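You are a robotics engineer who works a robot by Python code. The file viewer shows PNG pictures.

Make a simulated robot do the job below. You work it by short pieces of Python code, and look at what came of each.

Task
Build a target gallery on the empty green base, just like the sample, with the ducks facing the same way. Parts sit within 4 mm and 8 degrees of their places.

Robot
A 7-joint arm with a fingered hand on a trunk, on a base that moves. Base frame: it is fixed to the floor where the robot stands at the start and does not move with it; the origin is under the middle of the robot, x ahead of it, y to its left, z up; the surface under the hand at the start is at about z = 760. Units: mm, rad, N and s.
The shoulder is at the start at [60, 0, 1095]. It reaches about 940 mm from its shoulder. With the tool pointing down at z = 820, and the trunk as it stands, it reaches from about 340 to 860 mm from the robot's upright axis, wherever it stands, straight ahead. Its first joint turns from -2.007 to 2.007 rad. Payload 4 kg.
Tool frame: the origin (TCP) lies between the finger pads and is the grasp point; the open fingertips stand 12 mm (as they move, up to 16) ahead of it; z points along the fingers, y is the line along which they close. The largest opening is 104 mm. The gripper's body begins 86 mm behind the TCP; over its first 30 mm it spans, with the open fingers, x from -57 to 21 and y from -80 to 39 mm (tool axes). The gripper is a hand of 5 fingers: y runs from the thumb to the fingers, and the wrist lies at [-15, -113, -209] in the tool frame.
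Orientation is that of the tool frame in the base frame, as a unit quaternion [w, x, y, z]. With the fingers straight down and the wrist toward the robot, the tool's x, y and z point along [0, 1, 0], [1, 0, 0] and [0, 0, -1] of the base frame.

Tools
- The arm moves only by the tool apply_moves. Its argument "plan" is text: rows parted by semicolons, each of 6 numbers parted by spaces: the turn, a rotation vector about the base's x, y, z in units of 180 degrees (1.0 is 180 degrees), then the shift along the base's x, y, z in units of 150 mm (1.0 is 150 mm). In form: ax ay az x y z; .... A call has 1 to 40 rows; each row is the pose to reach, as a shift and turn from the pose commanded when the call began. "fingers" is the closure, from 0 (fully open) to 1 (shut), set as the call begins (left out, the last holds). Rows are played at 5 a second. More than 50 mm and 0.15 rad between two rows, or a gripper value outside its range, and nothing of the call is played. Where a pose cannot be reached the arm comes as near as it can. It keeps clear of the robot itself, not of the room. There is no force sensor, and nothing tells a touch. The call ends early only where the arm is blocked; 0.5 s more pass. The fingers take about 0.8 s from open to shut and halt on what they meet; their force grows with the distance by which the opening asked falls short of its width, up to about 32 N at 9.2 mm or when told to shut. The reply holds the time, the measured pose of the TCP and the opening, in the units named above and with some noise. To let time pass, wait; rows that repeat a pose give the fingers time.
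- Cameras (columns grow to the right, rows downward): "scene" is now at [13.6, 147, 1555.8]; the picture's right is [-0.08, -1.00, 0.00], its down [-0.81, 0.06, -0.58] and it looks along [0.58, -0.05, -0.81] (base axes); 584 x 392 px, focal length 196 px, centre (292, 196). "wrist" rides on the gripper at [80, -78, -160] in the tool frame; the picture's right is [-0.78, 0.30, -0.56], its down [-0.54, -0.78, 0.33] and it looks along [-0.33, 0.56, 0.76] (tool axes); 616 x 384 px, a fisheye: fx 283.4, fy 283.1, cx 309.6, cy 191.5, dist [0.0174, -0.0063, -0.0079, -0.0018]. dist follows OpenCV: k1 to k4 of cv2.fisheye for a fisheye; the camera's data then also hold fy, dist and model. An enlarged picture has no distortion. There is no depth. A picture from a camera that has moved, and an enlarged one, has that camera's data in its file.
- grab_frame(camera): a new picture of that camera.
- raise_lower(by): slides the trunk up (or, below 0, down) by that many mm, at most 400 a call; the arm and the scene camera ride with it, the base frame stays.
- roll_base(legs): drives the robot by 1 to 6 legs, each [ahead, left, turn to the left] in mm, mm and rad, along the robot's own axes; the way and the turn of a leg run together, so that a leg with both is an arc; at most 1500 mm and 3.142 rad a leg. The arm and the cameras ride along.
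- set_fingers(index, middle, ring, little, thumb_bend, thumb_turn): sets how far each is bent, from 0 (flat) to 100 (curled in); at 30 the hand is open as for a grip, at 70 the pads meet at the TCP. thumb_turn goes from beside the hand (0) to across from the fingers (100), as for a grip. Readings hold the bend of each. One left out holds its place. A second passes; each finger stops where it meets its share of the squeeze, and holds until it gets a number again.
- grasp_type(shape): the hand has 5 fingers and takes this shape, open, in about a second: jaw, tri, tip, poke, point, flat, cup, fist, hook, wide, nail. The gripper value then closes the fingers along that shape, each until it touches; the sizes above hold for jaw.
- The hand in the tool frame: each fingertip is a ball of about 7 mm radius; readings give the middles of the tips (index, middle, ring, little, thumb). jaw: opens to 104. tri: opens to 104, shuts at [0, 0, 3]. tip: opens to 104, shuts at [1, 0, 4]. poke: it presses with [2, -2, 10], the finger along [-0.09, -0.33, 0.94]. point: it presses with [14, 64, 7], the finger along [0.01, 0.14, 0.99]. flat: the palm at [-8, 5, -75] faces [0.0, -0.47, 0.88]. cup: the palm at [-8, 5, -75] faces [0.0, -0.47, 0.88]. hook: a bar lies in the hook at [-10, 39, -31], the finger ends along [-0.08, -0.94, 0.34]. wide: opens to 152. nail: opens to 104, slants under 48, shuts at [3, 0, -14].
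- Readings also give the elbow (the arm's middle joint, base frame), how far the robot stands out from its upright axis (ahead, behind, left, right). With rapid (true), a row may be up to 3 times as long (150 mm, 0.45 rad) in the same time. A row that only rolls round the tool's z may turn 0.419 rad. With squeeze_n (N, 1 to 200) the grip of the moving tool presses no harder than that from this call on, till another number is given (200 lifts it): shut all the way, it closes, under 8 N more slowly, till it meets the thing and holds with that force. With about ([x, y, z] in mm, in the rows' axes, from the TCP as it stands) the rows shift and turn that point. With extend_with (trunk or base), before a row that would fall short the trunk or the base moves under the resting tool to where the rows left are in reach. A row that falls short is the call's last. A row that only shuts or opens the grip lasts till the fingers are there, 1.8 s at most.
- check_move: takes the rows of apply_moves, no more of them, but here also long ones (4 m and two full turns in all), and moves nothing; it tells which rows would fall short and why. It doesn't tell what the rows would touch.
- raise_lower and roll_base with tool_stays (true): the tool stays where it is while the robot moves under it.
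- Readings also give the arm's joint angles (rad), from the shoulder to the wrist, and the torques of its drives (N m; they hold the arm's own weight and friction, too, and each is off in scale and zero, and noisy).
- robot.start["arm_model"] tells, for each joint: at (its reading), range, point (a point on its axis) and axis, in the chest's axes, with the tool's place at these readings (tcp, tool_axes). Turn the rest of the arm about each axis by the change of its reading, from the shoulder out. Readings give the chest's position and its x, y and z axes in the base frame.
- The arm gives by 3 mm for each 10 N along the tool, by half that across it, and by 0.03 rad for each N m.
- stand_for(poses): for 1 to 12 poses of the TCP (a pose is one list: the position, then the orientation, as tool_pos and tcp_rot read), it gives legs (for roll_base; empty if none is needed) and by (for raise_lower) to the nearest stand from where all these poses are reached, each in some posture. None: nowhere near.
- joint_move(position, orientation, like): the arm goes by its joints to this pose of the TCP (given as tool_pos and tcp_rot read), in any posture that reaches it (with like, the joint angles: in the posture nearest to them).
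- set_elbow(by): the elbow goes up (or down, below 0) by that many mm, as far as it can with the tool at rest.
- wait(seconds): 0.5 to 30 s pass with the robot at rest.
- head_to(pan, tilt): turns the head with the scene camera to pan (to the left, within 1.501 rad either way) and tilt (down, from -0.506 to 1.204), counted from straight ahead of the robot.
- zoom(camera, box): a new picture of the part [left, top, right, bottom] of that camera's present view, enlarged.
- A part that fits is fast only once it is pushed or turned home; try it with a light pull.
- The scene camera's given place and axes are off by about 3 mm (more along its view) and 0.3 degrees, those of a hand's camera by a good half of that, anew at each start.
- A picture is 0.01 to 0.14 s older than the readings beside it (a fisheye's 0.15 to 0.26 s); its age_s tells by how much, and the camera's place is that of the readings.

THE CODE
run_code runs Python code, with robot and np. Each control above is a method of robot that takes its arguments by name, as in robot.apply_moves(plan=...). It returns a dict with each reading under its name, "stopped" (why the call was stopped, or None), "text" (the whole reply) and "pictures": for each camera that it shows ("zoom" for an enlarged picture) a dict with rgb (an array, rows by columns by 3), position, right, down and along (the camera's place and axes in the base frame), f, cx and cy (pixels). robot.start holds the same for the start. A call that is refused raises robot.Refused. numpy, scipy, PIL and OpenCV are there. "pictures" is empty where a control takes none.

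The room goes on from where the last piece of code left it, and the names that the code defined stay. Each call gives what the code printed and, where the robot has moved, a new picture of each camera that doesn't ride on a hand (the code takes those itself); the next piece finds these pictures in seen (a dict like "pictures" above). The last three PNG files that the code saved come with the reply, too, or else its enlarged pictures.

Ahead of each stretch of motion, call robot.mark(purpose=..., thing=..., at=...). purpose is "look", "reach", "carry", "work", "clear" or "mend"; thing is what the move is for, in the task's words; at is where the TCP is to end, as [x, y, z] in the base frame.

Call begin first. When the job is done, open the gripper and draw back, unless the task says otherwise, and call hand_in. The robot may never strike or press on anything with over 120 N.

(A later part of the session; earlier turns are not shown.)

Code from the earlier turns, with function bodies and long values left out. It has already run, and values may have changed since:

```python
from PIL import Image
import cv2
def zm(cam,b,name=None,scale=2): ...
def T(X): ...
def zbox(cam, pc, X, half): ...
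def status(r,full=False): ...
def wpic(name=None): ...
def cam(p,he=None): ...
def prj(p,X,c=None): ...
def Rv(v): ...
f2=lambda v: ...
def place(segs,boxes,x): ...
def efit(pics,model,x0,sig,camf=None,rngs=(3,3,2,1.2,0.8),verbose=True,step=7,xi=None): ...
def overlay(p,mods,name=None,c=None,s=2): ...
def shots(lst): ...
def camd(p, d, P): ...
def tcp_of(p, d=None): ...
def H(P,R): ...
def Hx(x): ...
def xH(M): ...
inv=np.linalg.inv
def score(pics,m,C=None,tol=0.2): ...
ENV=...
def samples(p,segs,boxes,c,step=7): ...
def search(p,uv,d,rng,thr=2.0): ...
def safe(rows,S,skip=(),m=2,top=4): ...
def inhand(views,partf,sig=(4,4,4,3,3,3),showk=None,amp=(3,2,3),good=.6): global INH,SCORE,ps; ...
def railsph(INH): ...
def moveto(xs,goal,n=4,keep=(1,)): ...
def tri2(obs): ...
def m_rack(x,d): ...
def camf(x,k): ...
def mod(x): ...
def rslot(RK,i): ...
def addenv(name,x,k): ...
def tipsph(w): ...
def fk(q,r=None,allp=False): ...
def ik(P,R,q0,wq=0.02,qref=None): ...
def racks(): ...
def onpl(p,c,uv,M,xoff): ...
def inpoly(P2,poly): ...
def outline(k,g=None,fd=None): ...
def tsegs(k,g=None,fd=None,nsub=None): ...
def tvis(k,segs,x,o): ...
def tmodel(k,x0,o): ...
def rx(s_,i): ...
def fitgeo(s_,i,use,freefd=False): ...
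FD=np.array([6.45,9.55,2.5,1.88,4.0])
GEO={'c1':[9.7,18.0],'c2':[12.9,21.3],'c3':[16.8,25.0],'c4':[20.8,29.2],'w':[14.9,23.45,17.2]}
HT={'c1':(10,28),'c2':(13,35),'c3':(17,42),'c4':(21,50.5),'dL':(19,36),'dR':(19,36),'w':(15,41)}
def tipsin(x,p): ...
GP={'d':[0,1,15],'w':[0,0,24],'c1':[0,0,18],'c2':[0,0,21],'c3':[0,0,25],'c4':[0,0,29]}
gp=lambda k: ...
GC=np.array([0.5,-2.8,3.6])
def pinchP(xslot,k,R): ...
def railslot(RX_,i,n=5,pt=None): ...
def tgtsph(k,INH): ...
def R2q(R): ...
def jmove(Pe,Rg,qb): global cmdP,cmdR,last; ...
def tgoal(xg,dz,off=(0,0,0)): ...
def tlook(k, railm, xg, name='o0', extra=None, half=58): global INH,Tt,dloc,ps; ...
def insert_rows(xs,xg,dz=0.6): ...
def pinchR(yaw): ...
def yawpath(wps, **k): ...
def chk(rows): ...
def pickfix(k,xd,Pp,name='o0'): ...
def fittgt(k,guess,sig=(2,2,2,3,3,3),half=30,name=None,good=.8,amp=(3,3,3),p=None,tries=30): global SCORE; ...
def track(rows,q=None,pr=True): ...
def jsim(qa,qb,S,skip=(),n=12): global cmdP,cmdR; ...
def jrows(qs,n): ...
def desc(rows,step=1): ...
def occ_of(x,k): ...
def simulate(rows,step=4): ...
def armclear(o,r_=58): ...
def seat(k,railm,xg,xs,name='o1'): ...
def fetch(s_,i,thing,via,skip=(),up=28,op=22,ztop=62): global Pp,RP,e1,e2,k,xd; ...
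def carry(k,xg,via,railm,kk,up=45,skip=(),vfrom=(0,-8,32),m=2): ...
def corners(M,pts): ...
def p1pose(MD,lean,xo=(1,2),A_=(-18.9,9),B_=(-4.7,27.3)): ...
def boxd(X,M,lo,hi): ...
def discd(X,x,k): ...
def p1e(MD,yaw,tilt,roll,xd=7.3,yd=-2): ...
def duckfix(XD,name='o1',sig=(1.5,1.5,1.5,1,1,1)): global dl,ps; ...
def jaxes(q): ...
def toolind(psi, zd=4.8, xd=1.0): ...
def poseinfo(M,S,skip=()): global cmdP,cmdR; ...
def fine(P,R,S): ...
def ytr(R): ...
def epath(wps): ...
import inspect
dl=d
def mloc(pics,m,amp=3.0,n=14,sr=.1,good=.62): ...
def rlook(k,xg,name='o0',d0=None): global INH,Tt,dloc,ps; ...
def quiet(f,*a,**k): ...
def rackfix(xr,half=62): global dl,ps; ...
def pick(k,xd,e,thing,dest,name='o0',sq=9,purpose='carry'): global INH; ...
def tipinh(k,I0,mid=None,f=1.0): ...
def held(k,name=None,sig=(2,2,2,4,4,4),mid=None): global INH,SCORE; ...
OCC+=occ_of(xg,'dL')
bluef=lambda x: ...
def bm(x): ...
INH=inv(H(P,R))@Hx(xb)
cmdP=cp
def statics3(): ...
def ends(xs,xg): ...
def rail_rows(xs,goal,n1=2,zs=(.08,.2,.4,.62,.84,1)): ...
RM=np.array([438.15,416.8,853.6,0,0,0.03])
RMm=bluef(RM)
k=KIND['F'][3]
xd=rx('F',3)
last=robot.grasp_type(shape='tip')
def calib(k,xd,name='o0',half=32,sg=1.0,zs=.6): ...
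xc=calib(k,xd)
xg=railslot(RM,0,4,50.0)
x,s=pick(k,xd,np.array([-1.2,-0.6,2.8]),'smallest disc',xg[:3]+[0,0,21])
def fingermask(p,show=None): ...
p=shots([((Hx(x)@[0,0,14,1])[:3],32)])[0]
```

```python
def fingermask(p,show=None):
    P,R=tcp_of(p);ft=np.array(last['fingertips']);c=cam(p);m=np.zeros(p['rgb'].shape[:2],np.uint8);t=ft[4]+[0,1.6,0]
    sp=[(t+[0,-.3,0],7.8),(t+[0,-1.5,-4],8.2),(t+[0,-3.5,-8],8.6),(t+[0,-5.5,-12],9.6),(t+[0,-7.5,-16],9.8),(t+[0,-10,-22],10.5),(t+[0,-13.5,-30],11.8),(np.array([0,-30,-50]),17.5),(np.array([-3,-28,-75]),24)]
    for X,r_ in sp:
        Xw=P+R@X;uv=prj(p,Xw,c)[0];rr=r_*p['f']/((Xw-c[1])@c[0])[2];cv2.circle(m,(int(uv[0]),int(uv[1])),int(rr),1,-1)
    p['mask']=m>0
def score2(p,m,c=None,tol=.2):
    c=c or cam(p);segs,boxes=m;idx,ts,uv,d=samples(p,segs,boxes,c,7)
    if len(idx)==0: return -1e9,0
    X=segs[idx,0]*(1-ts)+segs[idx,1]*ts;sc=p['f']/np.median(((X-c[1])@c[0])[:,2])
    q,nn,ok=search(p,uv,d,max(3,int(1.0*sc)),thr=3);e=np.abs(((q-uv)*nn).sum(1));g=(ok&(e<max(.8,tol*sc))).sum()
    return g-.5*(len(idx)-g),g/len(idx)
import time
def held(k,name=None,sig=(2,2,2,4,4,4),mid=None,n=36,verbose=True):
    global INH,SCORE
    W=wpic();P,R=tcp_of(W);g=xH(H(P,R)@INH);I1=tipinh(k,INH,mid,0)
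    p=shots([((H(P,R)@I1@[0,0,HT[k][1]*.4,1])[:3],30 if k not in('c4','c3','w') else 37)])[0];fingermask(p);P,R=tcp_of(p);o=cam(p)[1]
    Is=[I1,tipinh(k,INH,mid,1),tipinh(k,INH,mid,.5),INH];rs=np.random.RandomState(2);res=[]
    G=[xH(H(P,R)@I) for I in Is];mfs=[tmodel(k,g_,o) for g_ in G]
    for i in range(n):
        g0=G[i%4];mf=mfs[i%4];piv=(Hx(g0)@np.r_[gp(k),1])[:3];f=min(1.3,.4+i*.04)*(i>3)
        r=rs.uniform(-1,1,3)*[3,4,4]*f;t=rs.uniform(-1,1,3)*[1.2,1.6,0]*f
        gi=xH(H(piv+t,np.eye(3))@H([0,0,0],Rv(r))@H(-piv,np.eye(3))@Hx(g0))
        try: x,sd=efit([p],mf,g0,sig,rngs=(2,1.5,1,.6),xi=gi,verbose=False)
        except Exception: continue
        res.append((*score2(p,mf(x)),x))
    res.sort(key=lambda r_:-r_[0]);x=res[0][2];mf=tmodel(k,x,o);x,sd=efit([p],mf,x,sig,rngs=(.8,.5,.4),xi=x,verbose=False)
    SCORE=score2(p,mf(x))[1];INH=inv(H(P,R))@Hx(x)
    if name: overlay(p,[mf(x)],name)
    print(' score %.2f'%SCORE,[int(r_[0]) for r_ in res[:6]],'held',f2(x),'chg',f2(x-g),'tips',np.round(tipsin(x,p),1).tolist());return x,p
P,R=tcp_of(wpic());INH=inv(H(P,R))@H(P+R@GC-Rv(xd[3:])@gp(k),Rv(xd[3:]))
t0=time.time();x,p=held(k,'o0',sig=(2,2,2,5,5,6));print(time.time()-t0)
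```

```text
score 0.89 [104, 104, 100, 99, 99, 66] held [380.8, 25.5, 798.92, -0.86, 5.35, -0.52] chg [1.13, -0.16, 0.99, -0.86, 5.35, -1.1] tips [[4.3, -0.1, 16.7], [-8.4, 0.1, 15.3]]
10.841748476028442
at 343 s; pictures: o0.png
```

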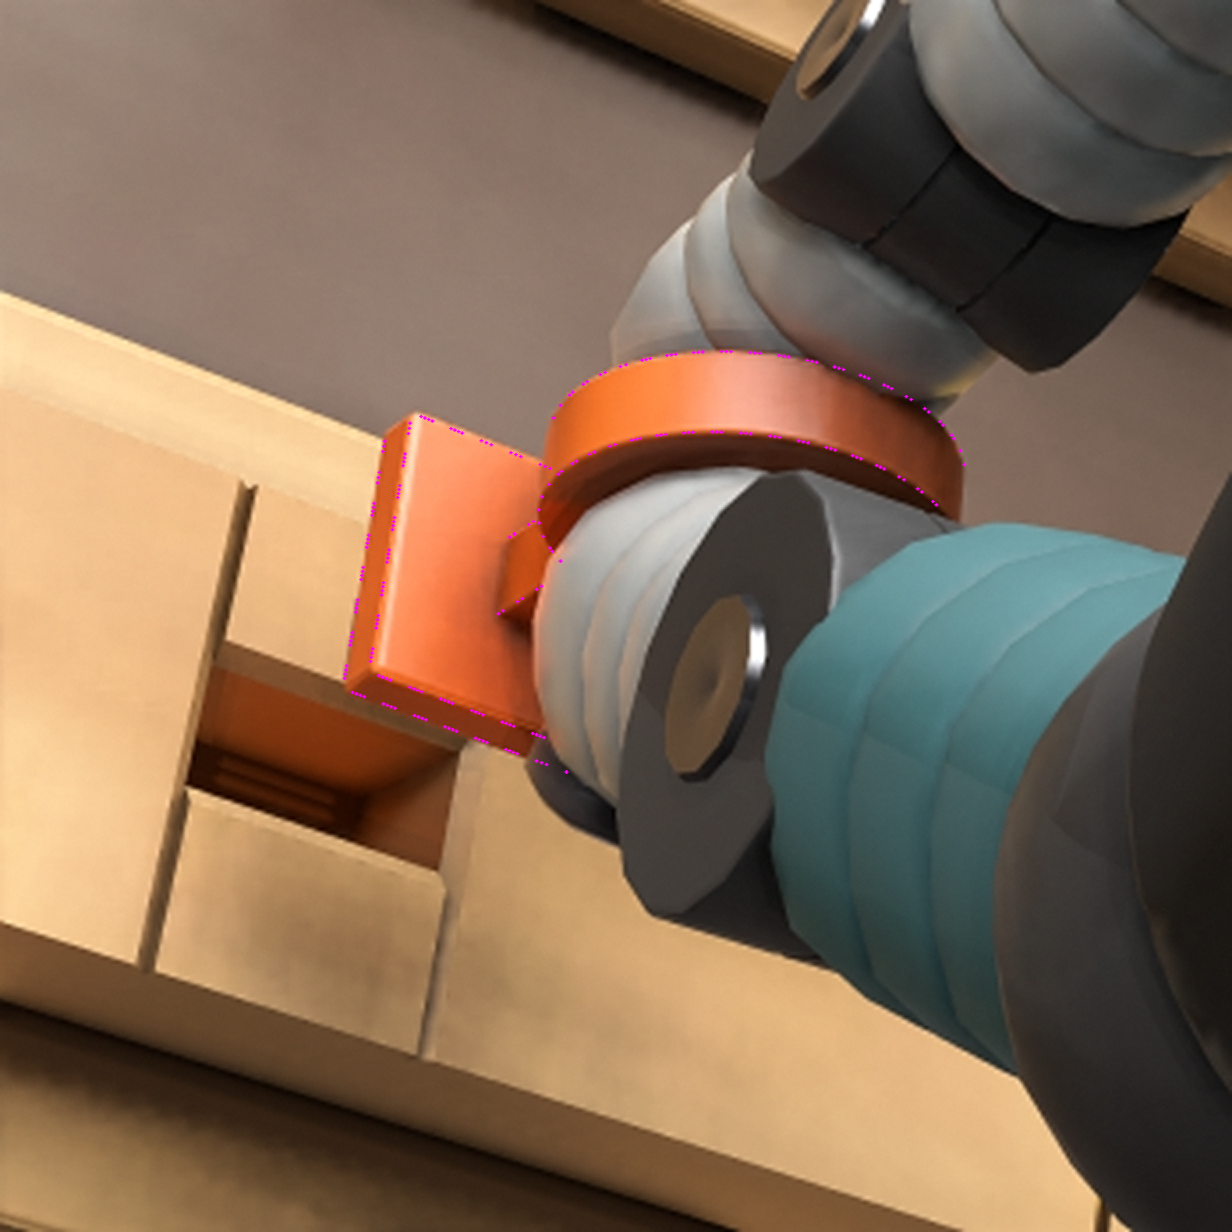

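```python
del ENV['F3']
xs=carry(k,xg,[[405,200,905],[425,340,925]],RMm,k,up=40,vfrom=(-2,-10,30));status(last,True)
```

```text
 goal [437.6 490.8 887.9] [ 1.1 -9.4 -8.4]
 clearance [('railM', (2.4, 14.7, [0, -3, 24])), ('rackF', (12.5, 0.0, [0, -3, 24])), ('F2', (16.4, 2.3, [0, -3, 24])), ('table', (29.0, 0.0, [0, -3, 24]))]
   min [-1.59, 0.55, -1.06, 2.02, -0.98, -1.0, 0.86] max [-0.08, 0.93, -0.89, 2.47, 0.06, 0.08, 1.1] end [-1.57, 0.91, -0.97, 2.02, 0.06, 0.06, 1.1]
   arm clearance (220, 'F2') joint margin [0.36, 0.87, 1.51, 0.18, 1.89, 1.0, 1.9]
t 346.8 pos [437.2 491.2 887.7] off [-0.3  0.4 -0.2] rot off [-0.19, 0.14, -0.35] w 0.1 stopped None
t 347.3 pos [437.7 491.3 887.9] off [ 0.2  0.5 -0. ] rot off [-0.19, 0.14, -0.35] w 0.1 stopped None
 score 0.80 [104, 89, 87, 87, 87, 87] held [436.92, 491.99, 867.83, -0.21, -0.36, -0.87] chg [0.12, 0.38, 0.86, -0.0, -0.68, -0.74] tips [[4.4, -0.4, 15.8], [-8.4, -0.4, 14.5]]
 fit n,med mm: [(259, 0.03)]
 loc corr [0.39, 1.73, 1.72, 0.1, -0.05, -0.16] true tcp [436.7 492.4 888.5] true-cmd [-0.8  1.6  0.6] rot [-0.1, 0.27, -0.32]
 depth fix -1.2 rel to slot [-1.32, 2.48, 16.93, -0.11, -0.41, -1.06] tab tip [-1.26, 2.47, 8.93]
t 347.3 pos [437.7 491.3 887.9] off [ 0.2  0.5 -0. ] rot off [-0.19, 0.14, -0.35] w 0.1 stopped None
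 tips [[1.5, 4.1, 3.9], [-9.5, -3.3, -58.6], [-25.7, -3.7, -65.8], [-37.2, -6.1, -70.4], [-0.2, -8.6, 3.2]] bend [69.0, 100.0, 100.0, 100.0, 70.0, 100.0] 
 q [-1.573, 0.908, -0.979, 2.023, 0.112, 0.07, 1.049] tq [-0.03, -14.4, -6.03, -3.15, -0.05, -0.54, 0.04] elbow [  30.1  502.  1307.5]
at 347 s; pictures: scene, o0.png
```

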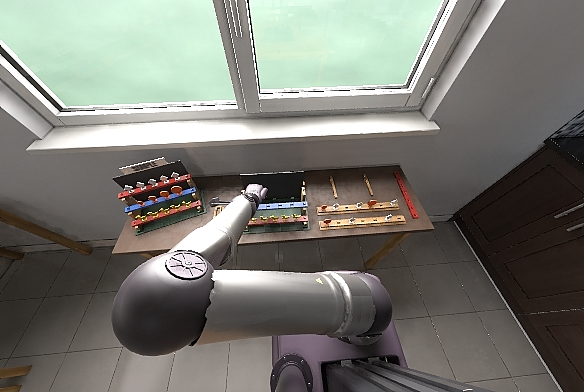

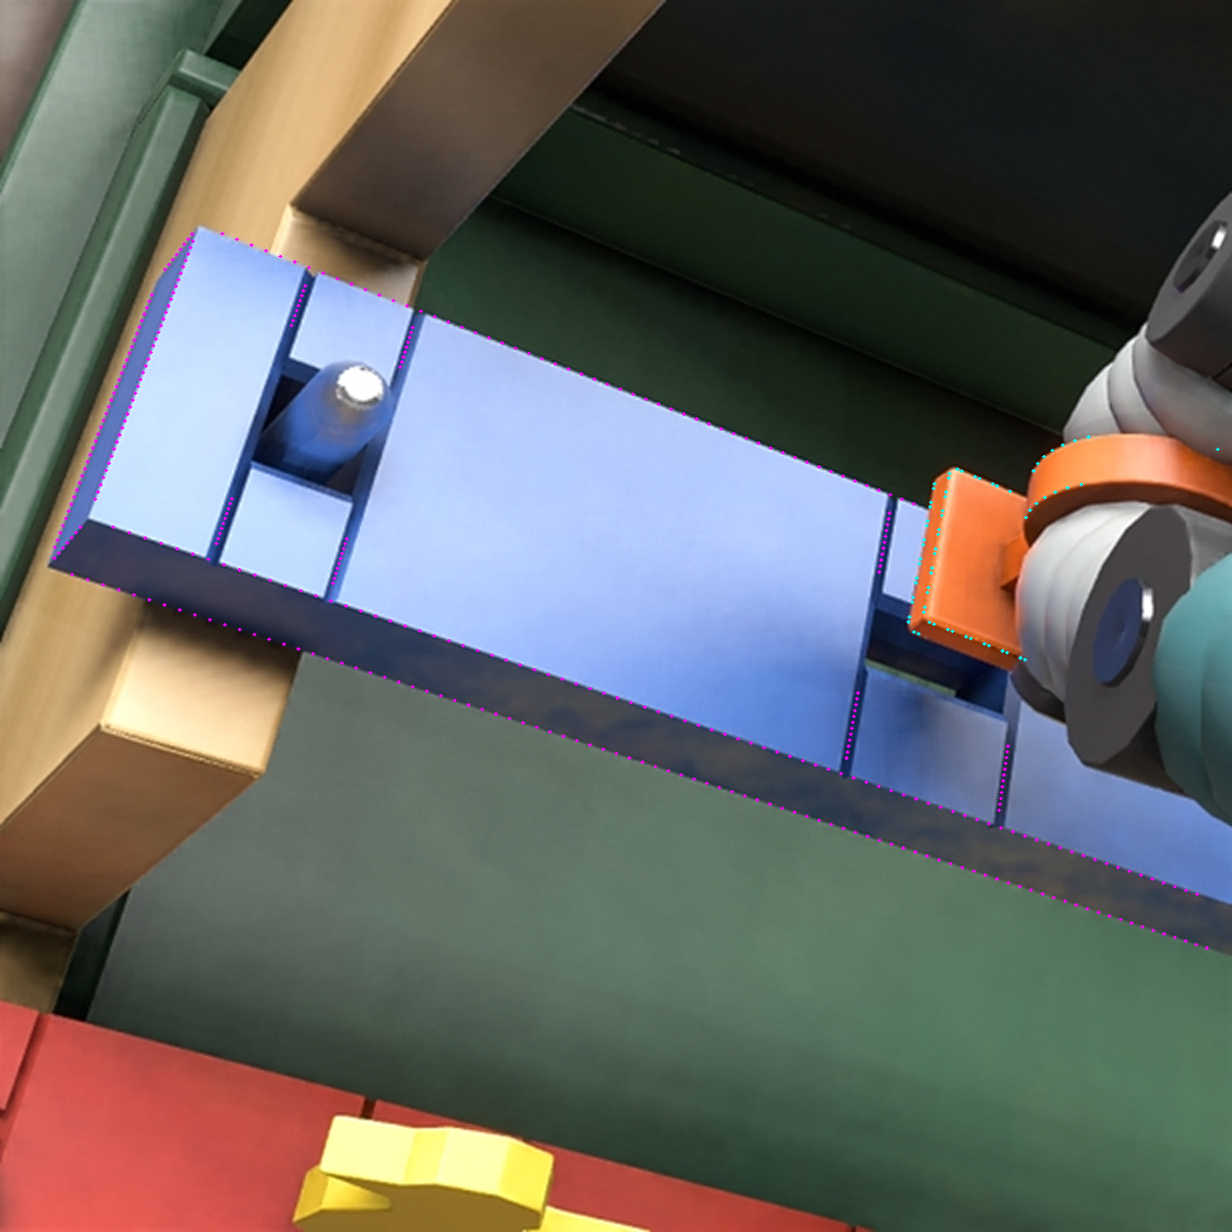

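```python
def resid(p,m,c=None):
    c=c or cam(p);segs,boxes=m;idx,ts,uv,d=samples(p,segs,boxes,c,5)
    X=segs[idx,0]*(1-ts)+segs[idx,1]*ts;sc=p['f']/np.median(((X-c[1])@c[0])[:,2])
    q,nn,ok=search(p,uv,d,max(3,int(.6*sc)),thr=3);e=np.abs(((q-uv)*nn).sum(1))[ok]/sc
    return round(float(np.sqrt(np.mean(np.minimum(e,.25)**2))),4),int(ok.sum())
def depthscan(k,ds=(-3,-1.5,0,1.5,3,4.5,6)):
    W=wpic();P,R=tcp_of(W);x=xH(H(P,R)@INH);p=shots([((Hx(x)@[0,0,HT[k][1]*.4,1])[:3],27)])[0];fingermask(p);P,R=tcp_of(p);x=xH(H(P,R)@INH);o=cam(p)[1]
    ray=x[:3]-o;ray/=np.linalg.norm(ray);u=np.cross(ray,[0,0,1]);u/=np.linalg.norm(u);v=np.cross(ray,u);mf=tmodel(k,x,o);print(ray)
    for d in ds:
        f=lambda y:np.r_[x[:3]+ray*d+u*y[0]+v*y[1],x[3:]+y[2:]]
        y,sd=efit([p],lambda y:mf(f(y)),np.zeros(5),[2,2,4,4,4],rngs=(1,.7,.5,.4),verbose=False)
        print(d,resid(p,mf(f(y))),f2(f(y)),np.round(tipsin(f(y),p),1).tolist())
depthscan(k)
sc=robot.grab_frame(camera='scene')['pictures']['scene'];pz=zm('scene',zbox('scene',sc,xg[:3]+[0,0,14],18),'o1')
```

```text
[ 0.4 -0.4 -0.8]
-3 (0.1197, 184) [434.99, 493.62, 871.24, -0.84, -0.85, -1.13] [[6.4, -2.1, 12.3], [-6.3, -2.2, 11.1]]
-1.5 (0.1088, 183) [435.65, 493.03, 870.03, -0.62, -0.65, -1.22] [[5.7, -1.5, 13.5], [-7.0, -1.6, 12.3]]
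0 (0.1013, 182) [436.36, 492.46, 868.83, -0.43, -0.52, -1.0] [[5.0, -0.9, 14.8], [-7.8, -0.9, 13.5]]
1.5 (0.1093, 182) [437.04, 491.88, 867.62, -0.25, -0.3, -0.78] [[4.3, -0.4, 16.0], [-8.5, -0.3, 14.7]]
3 (0.1187, 183) [437.62, 491.29, 866.37, 0.05, 0.2, -0.74] [[3.5, 0.3, 17.3], [-9.2, 0.4, 15.9]]
4.5 (0.1193, 183) [438.21, 490.69, 865.12, 0.22, 0.69, -0.6] [[2.8, 0.9, 18.5], [-10.0, 1.0, 17.0]]
6 (0.1313, 183) [438.89, 490.06, 863.94, 0.14, 0.9, -0.1] [[2.0, 1.5, 19.7], [-10.7, 1.7, 18.2]]
at 347 s; pictures: o1.png
```

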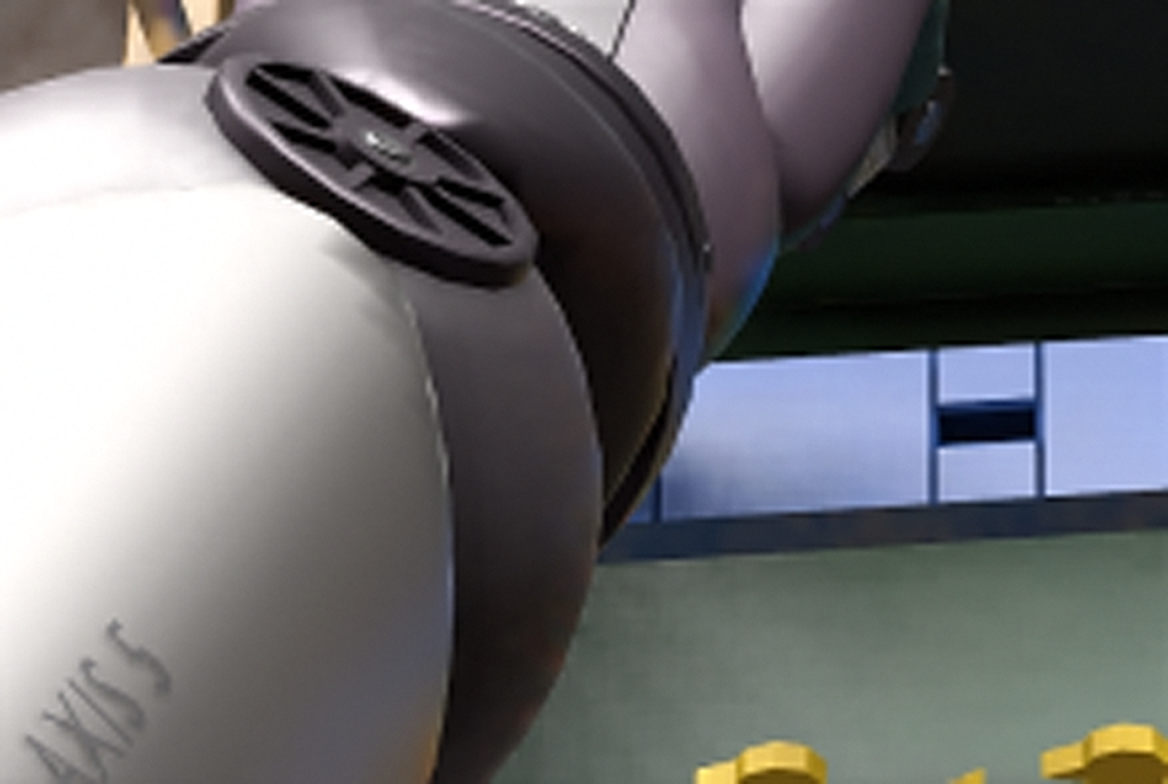

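```python
xs2=xs.copy();xs2[:3]+=[0.35,-0.6,-0.8]
ok,xs=seat(k,RMm,xg,xs2);status(last,True)
```

```text
t 349.1 pos [438.9 488.  873.7] off [ 0.2 -0.9  1.7] rot off [-0.14, -0.33, -0.15] w 0.1 stopped None
 score 0.83 [102, 98, 96, 96, 96, 96] held [438.21, 489.8, 855.57, 1.6, -0.13, -0.08] chg [0.56, 0.25, -0.8, 1.76, 0.18, -0.23] tips [[4.3, -0.7, 15.6], [-7.6, 0.5, 14.4]]
 fit n,med mm: [(255, 0.04)]
 loc corr [0.0, 1.8, -0.38, 0.03, -0.05, -0.01] true tcp [437.7 489.5 874. ] true-cmd [-1.   0.6  2. ] rot [-0.24, -0.1, -0.21]
 depth fix -0.7 rel to slot [-0.19, 0.11, 2.15, 1.63, -0.18, -0.12] tab tip [-0.17, 0.33, -5.84]
 seated
t 349.6 pos [438.8 487.9 873.7] off [ 0.1 -1.   1.7] rot off [-0.14, -0.33, -0.15] w 0.1 stopped None
 tips [[1.5, 4.1, 3.9], [-9.5, -3.3, -58.6], [-25.7, -3.7, -65.8], [-37.2, -6.1, -70.4], [1.2, -7.9, 3.2]] bend [69.0, 100.0, 100.0, 100.0, 70.0, 100.0] 
 q [-1.536, 0.93, -0.941, 2.03, 0.113, 0.014, 1.044] tq [0.88, -13.72, -5.95, -1.85, -0.08, -0.09, -0.01] elbow [  37.2  505.9 1304.6]
at 350 s; pictures: scene, o1.png
```

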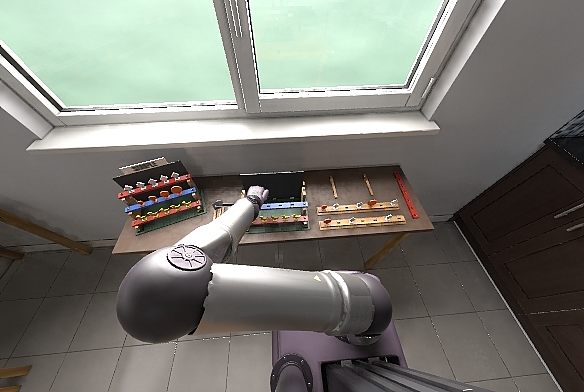

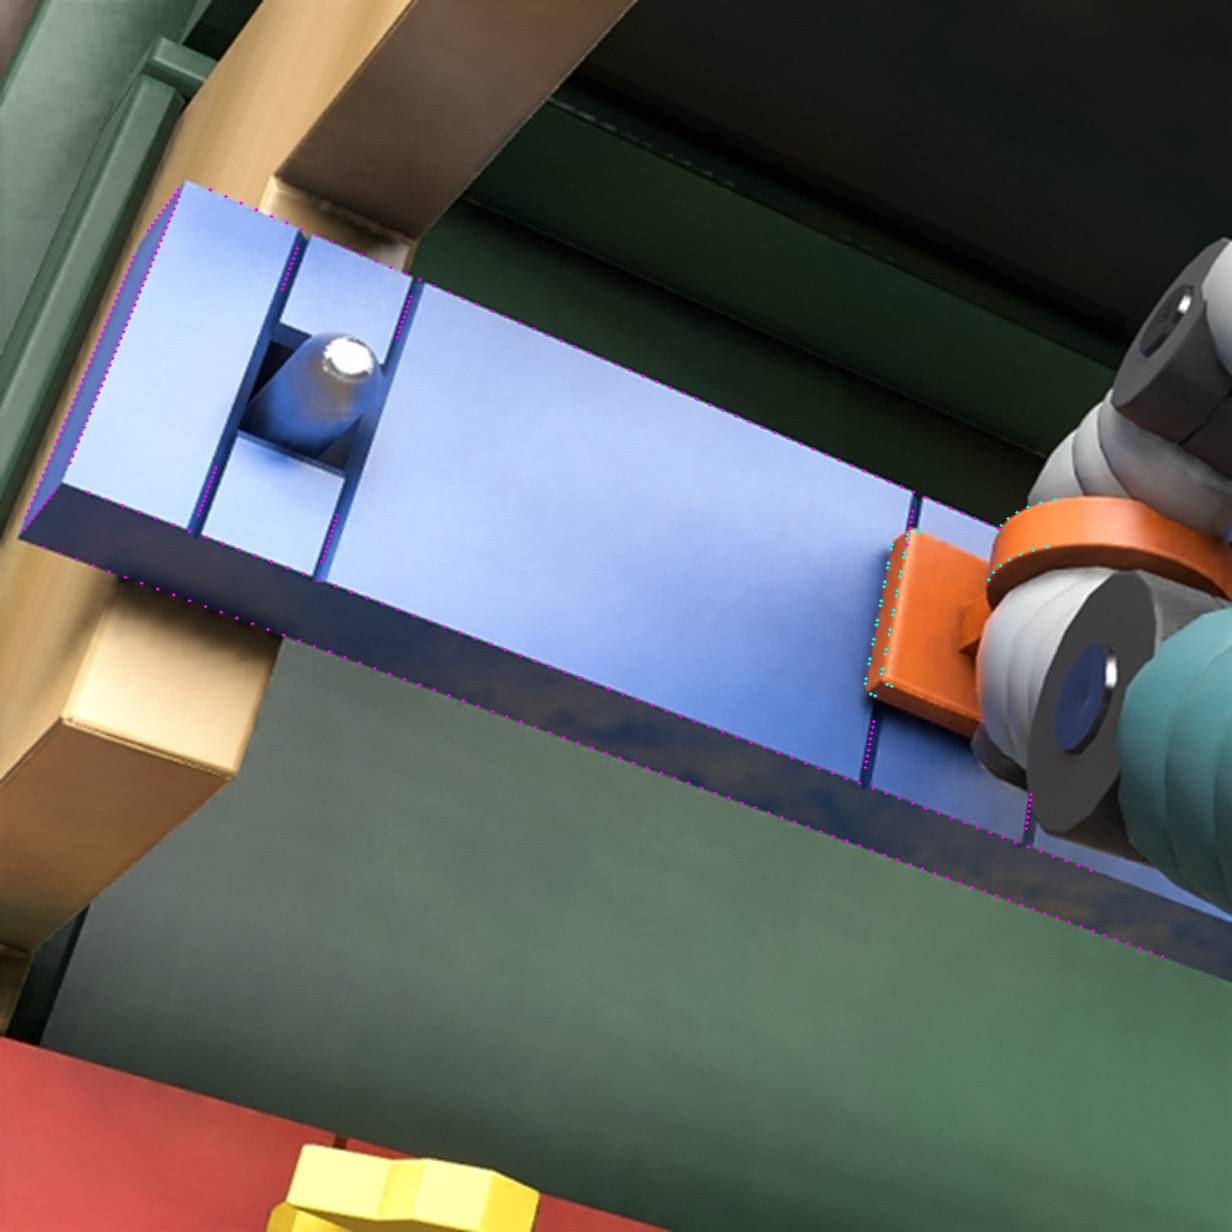

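```python
addenv('C0',xg,k);OCC+=occ_of(xg,k)
def pickfix(k,xd,Pp,name='o0'):
    global xc
    Pt,Rt=rackfix(xd);e1=Pt-Pp
    xc=calib(k,xd,name,half=30 if k in('c1','c2') else 38,sg=1.0)
    e2=Pt+Rt@GC-(Hx(xc[:6])@np.r_[0,0,xc[7] if k!='w' else gp(k)[2],1])[:3]
    print(' err rack',f2(e1),'err part',f2(e2),'off',T(np.array(last['tool_pos'])-cmdP));return e1,e2
fetch('B',0,'second disc',[[430,330,928],[445,225,890]],skip=('C0',),up=28,ztop=45)
status(last,True)
```

```text
clearance [('railM', (6.3, 1.7, [0, -18, 3])), ('B1', (12.0, 13.7, [-27, 8, -32])), ('sideRt', (12.1, 8.7, [0, 18, 4])), ('pinR', (13.1, 8.3, [1, 27, -5]))]
   min [-1.54, 0.49, -0.98, 2.03, -0.47, -0.62, 0.75] max [-0.46, 0.93, -0.61, 2.3, 0.11, 0.04, 1.04] end [-0.46, 0.89, -0.61, 2.22, -0.38, -0.62, 0.77]
   arm clearance (164, 'sideRt') joint margin [0.41, 0.8, 1.59, 0.35, 2.39, 1.38, 1.96]
t 353.7 pos [453.4 191.3 804.3] off [-1.3 -1.6  1.2] rot off [0.03, -0.18, -0.4] w 21.1 stopped None
t 354.2 pos [453.5 191.5 804.3] off [-1.2 -1.5  1.2] rot off [-0.13, -0.19, -0.41] w 21.1 stopped None
 loc score 0.55 try 0 fit n,med mm: [(239, 0.16)]
 loc corr [1.71, 0.07, -2.89, -0.03, -0.05, -0.02] true tcp [455.1 190.5 802.4] true-cmd [ 0.3 -2.4 -0.7] rot [-0.13, -0.22, -0.33]
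 calib 0.84 [452.77, 193.02, 778.3, -0.05, 0.06, 2.29, 12.76, 20.42] d [0.45, -0.78, -0.0, -0.05, 0.06, 1.69, -0.14, -0.88] sd [0.22, 0.26, 0.54, 0.25, 0.17, 0.24, 0.08, 0.19]
 err rack [0.33, -2.38, -0.72] err part [-0.12, -1.61, -0.15] off [-1.2 -1.5  1.2]
t 354.2 pos [453.5 191.5 804.3] off [-1.2 -1.5  1.2] rot off [-0.13, -0.19, -0.41] w 21.1 stopped None
 tips [[-0.1, 18.1, 4.0], [-7.7, -3.9, -47.1], [-25.3, -7.3, -56.4], [-36.2, -8.3, -61.8], [-0.6, -19.0, 3.4]] bend [61.0, 93.0, 95.0, 96.0, 62.0, 100.0] 
 q [-0.494, 0.902, -0.644, 2.229, -0.391, -0.634, 0.81] tq [0.1, -15.31, -4.05, -1.52, 0.41, -0.57, 0.03] elbow [ 273.   357.  1310.8]
at 354 s; pictures: scene, o0.png
```

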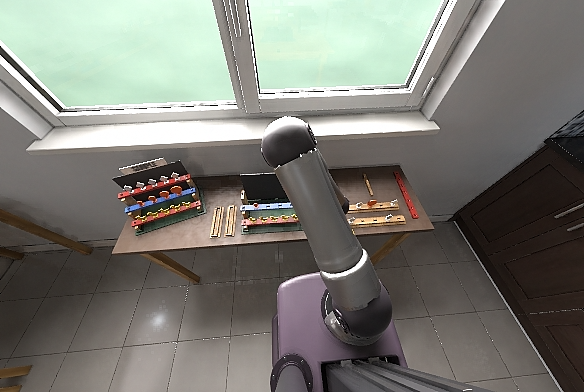

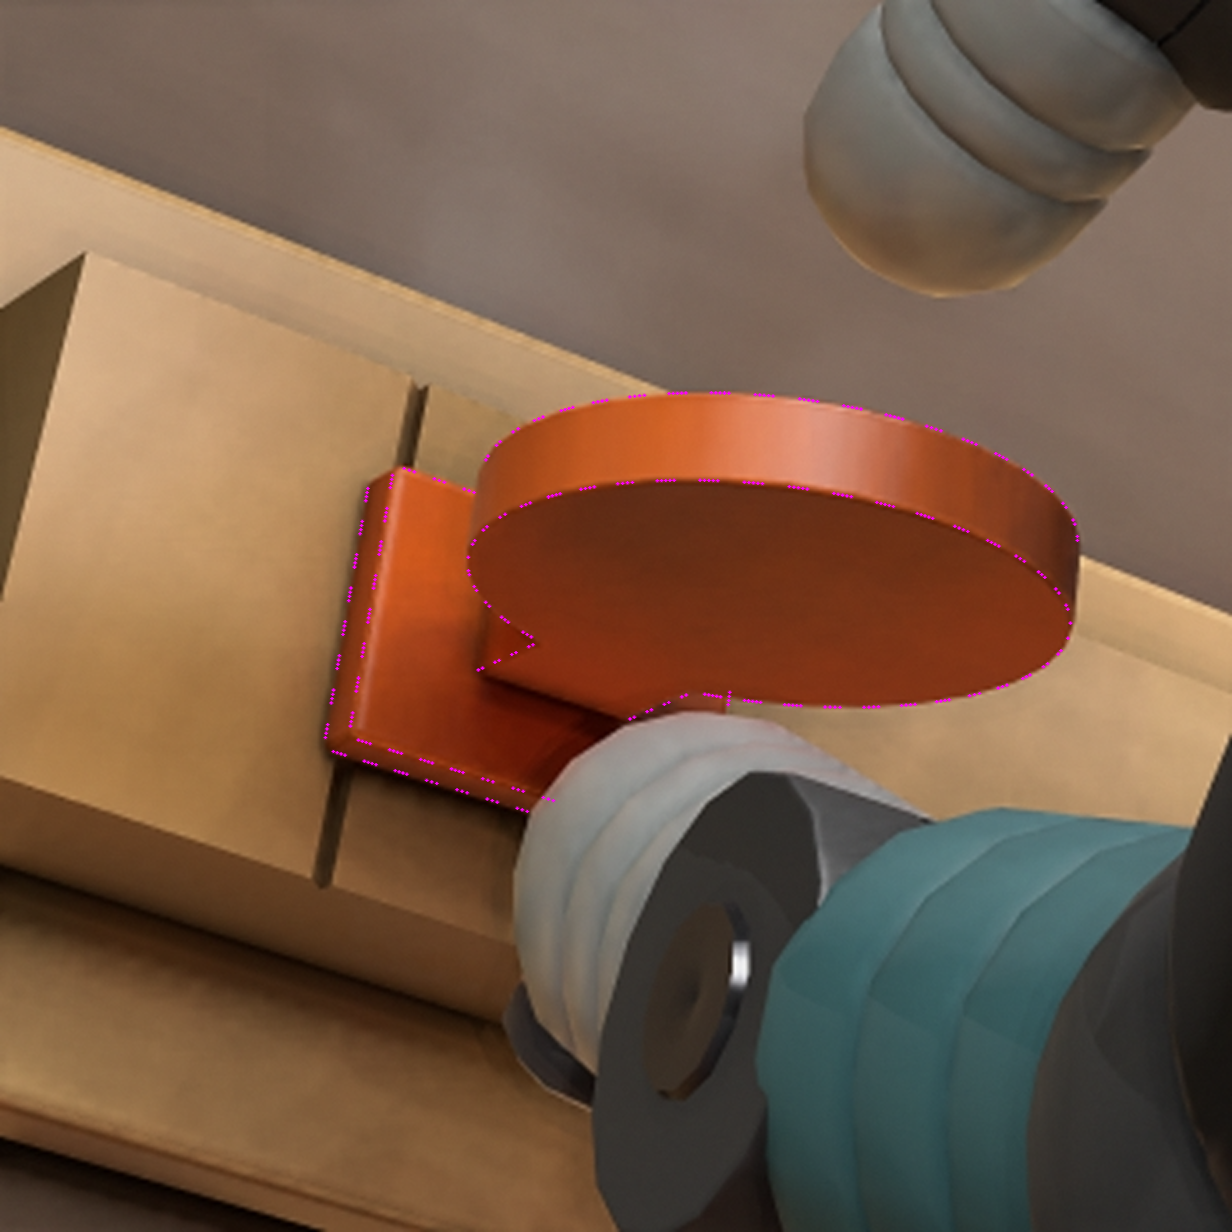

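```python
GEO['c2']=[12.95,20.9];GEO['c3']=[16.95,24.9];GEO['c4']=[20.95,28.9]
xg=railslot(RM,1,4,50.0)
x,s=pick(k,xd,np.array([-0.7,-0.4,1.2]),'second disc',xg[:3]+[0,0,25])
```

```text
t 355.6 pos [455.2 191.6 802.8] off [-0.2 -1.7  0.9] rot off [-0.06, -0.1, -0.41] w 0.1 stopped None
 tips [1.2, 5.8, 3.9] [0.8, -7.8, 3.3]
t 357.6 pos [456.5 192.3 822.9] off [ 1. -1.  1.] rot off [-0.13, -0.19, -0.41] w 0.1 stopped None
 score 0.88 [137, 137, 137, 137, 137, 137] held [454.38, 191.71, 799.13, 0.01, 5.57, -1.79] chg [1.26, -0.18, 1.7, 0.03, 5.51, -2.42] tips [[5.4, -0.3, 20.2], [-8.0, 1.1, 18.6]]
 score 0.88 [1.2, 5.8, 3.9] [0.8, -7.8, 3.3]
at 358 s; pictures: scene, o0.png
```

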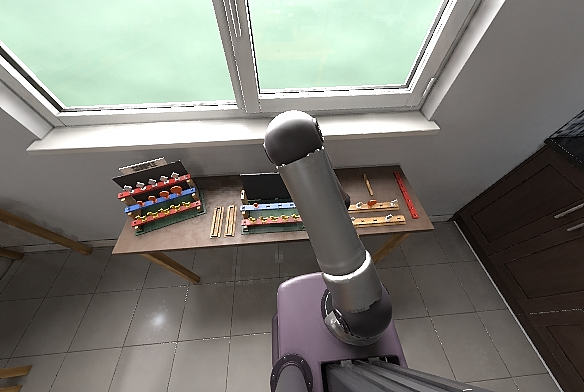

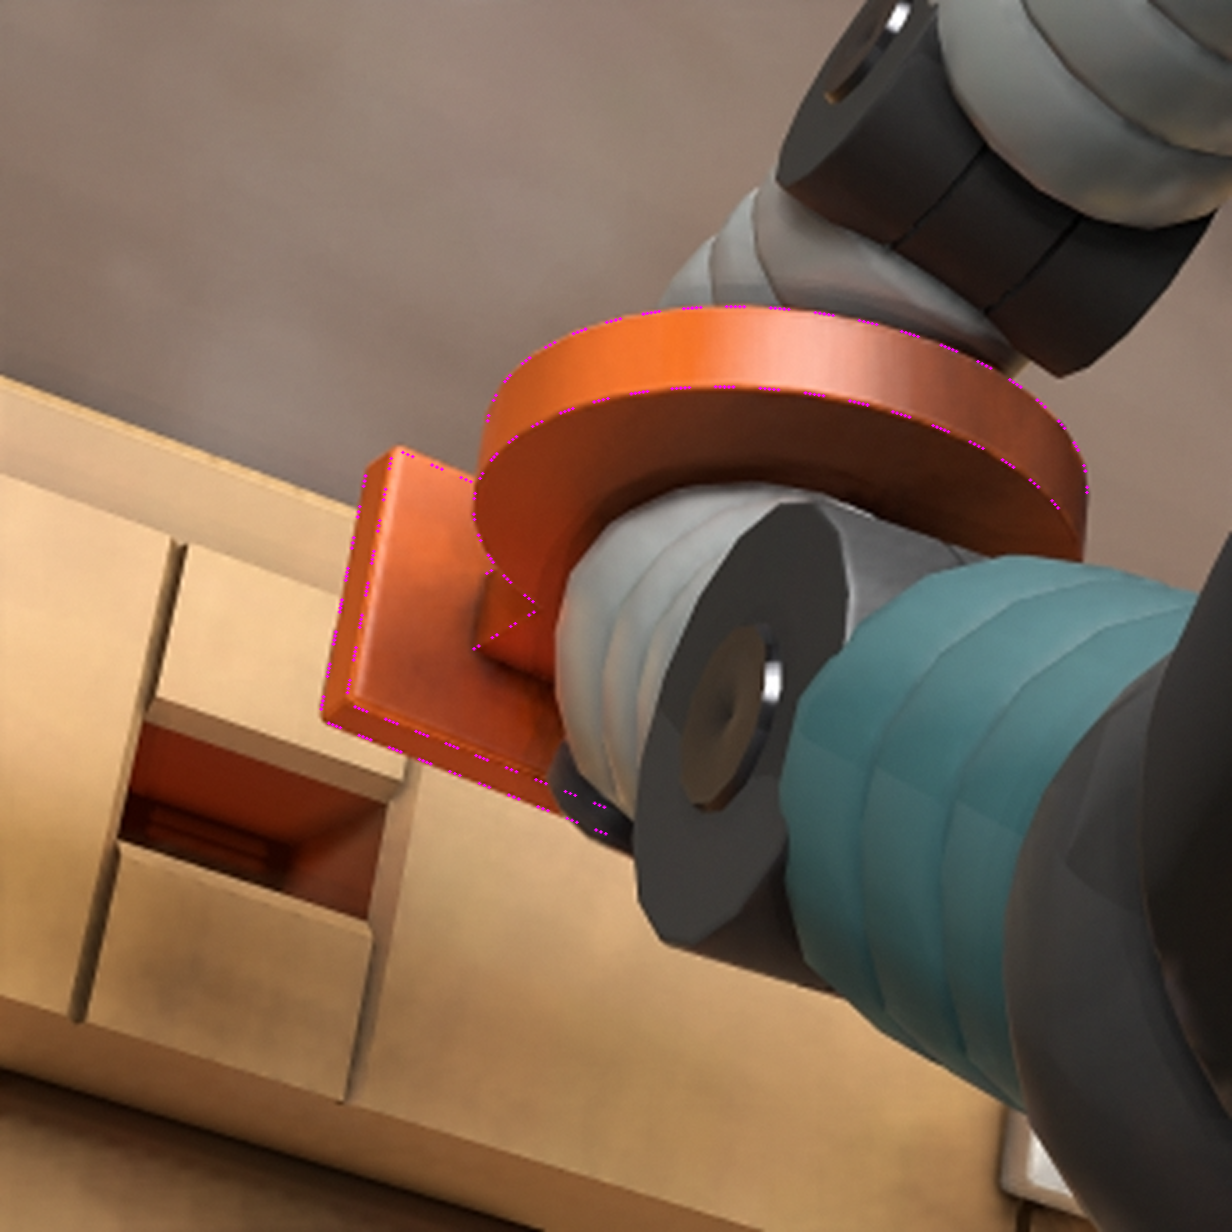

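```python
del ENV['B0']
xs=carry(k,xg,[[430,235,915],[428,330,930]],RMm,k,up=45,vfrom=(-2,-10,30));status(last,True)
```

```text
goal [437.1 441.1 891.2] [ 0.1 -9.6 -7.4]
 clearance [('railM', (2.4, 10.7, [0, -4, 27])), ('rackB', (13.4, 0.0, [0, -4, 27])), ('sideRt', (22.5, 4.7, [0, -4, 27])), ('B1', (26.6, 0.0, [-4, 1, 2]))]
   min [-1.53, 0.49, -1.04, 2.14, -0.53, -0.54, 0.66] max [-0.5, 0.84, -0.66, 2.4, 0.22, -0.03, 0.82] end [-1.5, 0.84, -0.96, 2.14, 0.22, -0.06, 0.81]
   arm clearance (191, 'sideRt') joint margin [0.43, 0.81, 1.53, 0.25, 2.34, 1.47, 2.18]
t 360.4 pos [437.8 438.8 890.6] off [ 0.7 -2.3 -0.6] rot off [0.08, 0.1, -0.27] w 0.1 stopped None
t 360.9 pos [437.7 438.4 890.5] off [ 0.6 -2.7 -0.7] rot off [0.08, 0.1, -0.27] w 0.1 stopped None
 score 0.92 [142, 142, 142, 142, 142, 142] held [436.96, 439.08, 868.48, -0.22, -0.14, -0.37] chg [-0.29, 0.28, 0.94, -0.22, -0.26, -0.11] tips [[5.8, -0.6, 19.3], [-7.6, 0.7, 17.7]]
 fit n,med mm: [(239, 0.03)]
 loc corr [-0.23, 1.89, 0.27, 0.0, -0.05, 0.03] true tcp [436.  440.  890.9] true-cmd [-1.1 -1.1 -0.3] rot [0.0, 0.06, -0.26]
 depth fix 0.3 rel to slot [-1.27, -0.94, 14.95, -0.22, -0.19, -0.37] tab tip [-1.24, -0.97, 6.95]
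t 360.9 pos [437.7 438.4 890.5] off [ 0.6 -2.7 -0.7] rot off [0.08, 0.1, -0.27] w 0.1 stopped None
 tips [[1.2, 5.8, 3.9], [-7.4, -1.6, -58.1], [-25.2, -2.9, -66.0], [-36.9, -4.5, -70.0], [0.8, -7.8, 3.3]] bend [69.0, 100.0, 100.0, 100.0, 69.0, 100.0] 
 q [-1.485, 0.829, -0.956, 2.142, 0.262, -0.066, 0.77] tq [0.1, -13.75, -5.5, -3.02, 0.03, -0.73, 0.06] elbow [  49.3  482.9 1330.9]
at 361 s; pictures: scene, o0.png
```

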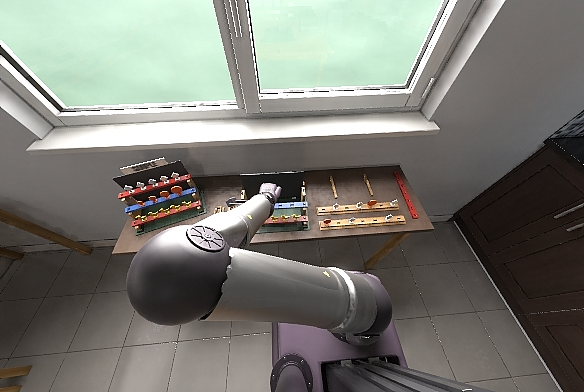

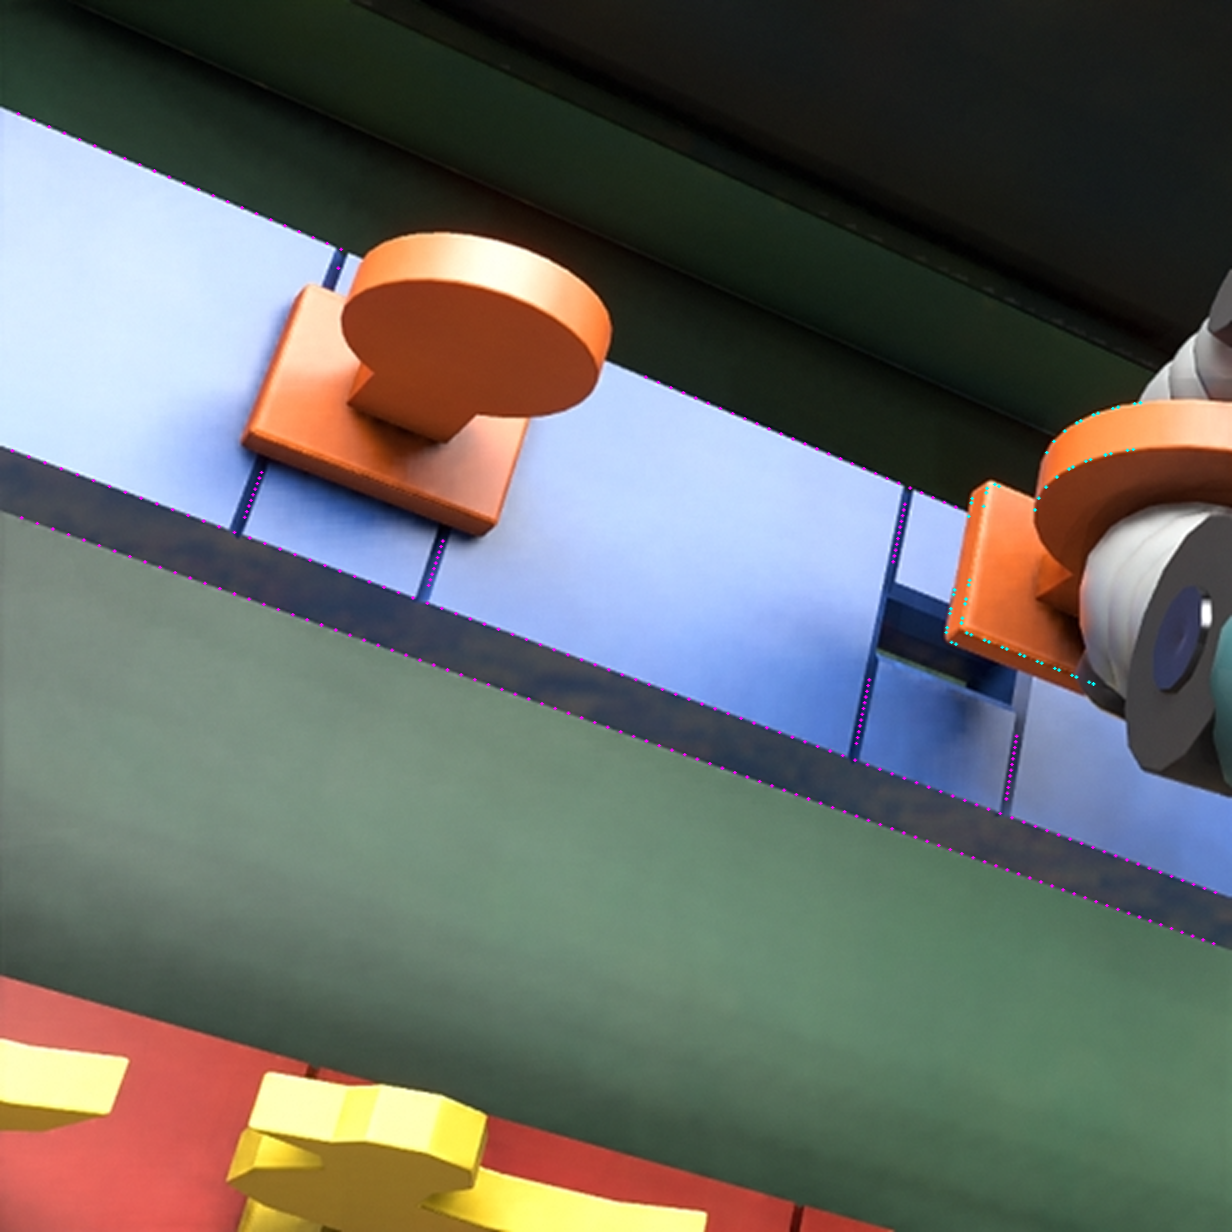

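```python
xs2=xs.copy();xs2[:3]+=[0.1,0.8,0]
ok,xs=seat(k,RMm,xg,xs2);status(last,True)
```

```text
t 362.6 pos [437.2 441.  876.1] off [-1.1 -0.2 -0.3] rot off [-0.12, -0.01, -0.06] w 0.1 stopped None
 score 0.93 [149, 149, 149, 149, 149, 149] held [439.06, 441.14, 854.09, -0.23, -0.02, 0.18] chg [-0.13, 0.11, 0.2, -0.01, 0.01, -0.09] tips [[5.8, -0.6, 19.3], [-7.6, 0.7, 17.7]]
 fit n,med mm: [(216, 0.03)]
 loc corr [-1.28, 1.33, 1.17, 0.02, -0.05, -0.04] true tcp [437.1 441.5 877.4] true-cmd [-1.2  0.3  1. ] rot [-0.2, -0.02, -0.06]
 depth fix 0.3 rel to slot [-0.21, 0.56, 1.44, -0.21, -0.07, 0.11] tab tip [-0.2, 0.53, -6.56]
 seated
t 363.1 pos [437.2 441.1 876.2] off [-1.2 -0.1 -0.2] rot off [-0.12, -0.01, -0.06] w 0.1 stopped None
 tips [[1.2, 5.8, 3.9], [-7.4, -1.6, -58.1], [-25.2, -2.9, -66.0], [-36.9, -4.5, -70.0], [0.8, -7.8, 3.3]] bend [69.0, 100.0, 100.0, 100.0, 69.0, 100.0] 
 q [-1.456, 0.859, -0.916, 2.135, 0.269, -0.099, 0.777] tq [-0.03, -13.81, -5.58, -2.9, 0.09, -0.72, 0.05] elbow [  58.1  488.8 1324. ]
at 363 s; pictures: scene, o1.png
```

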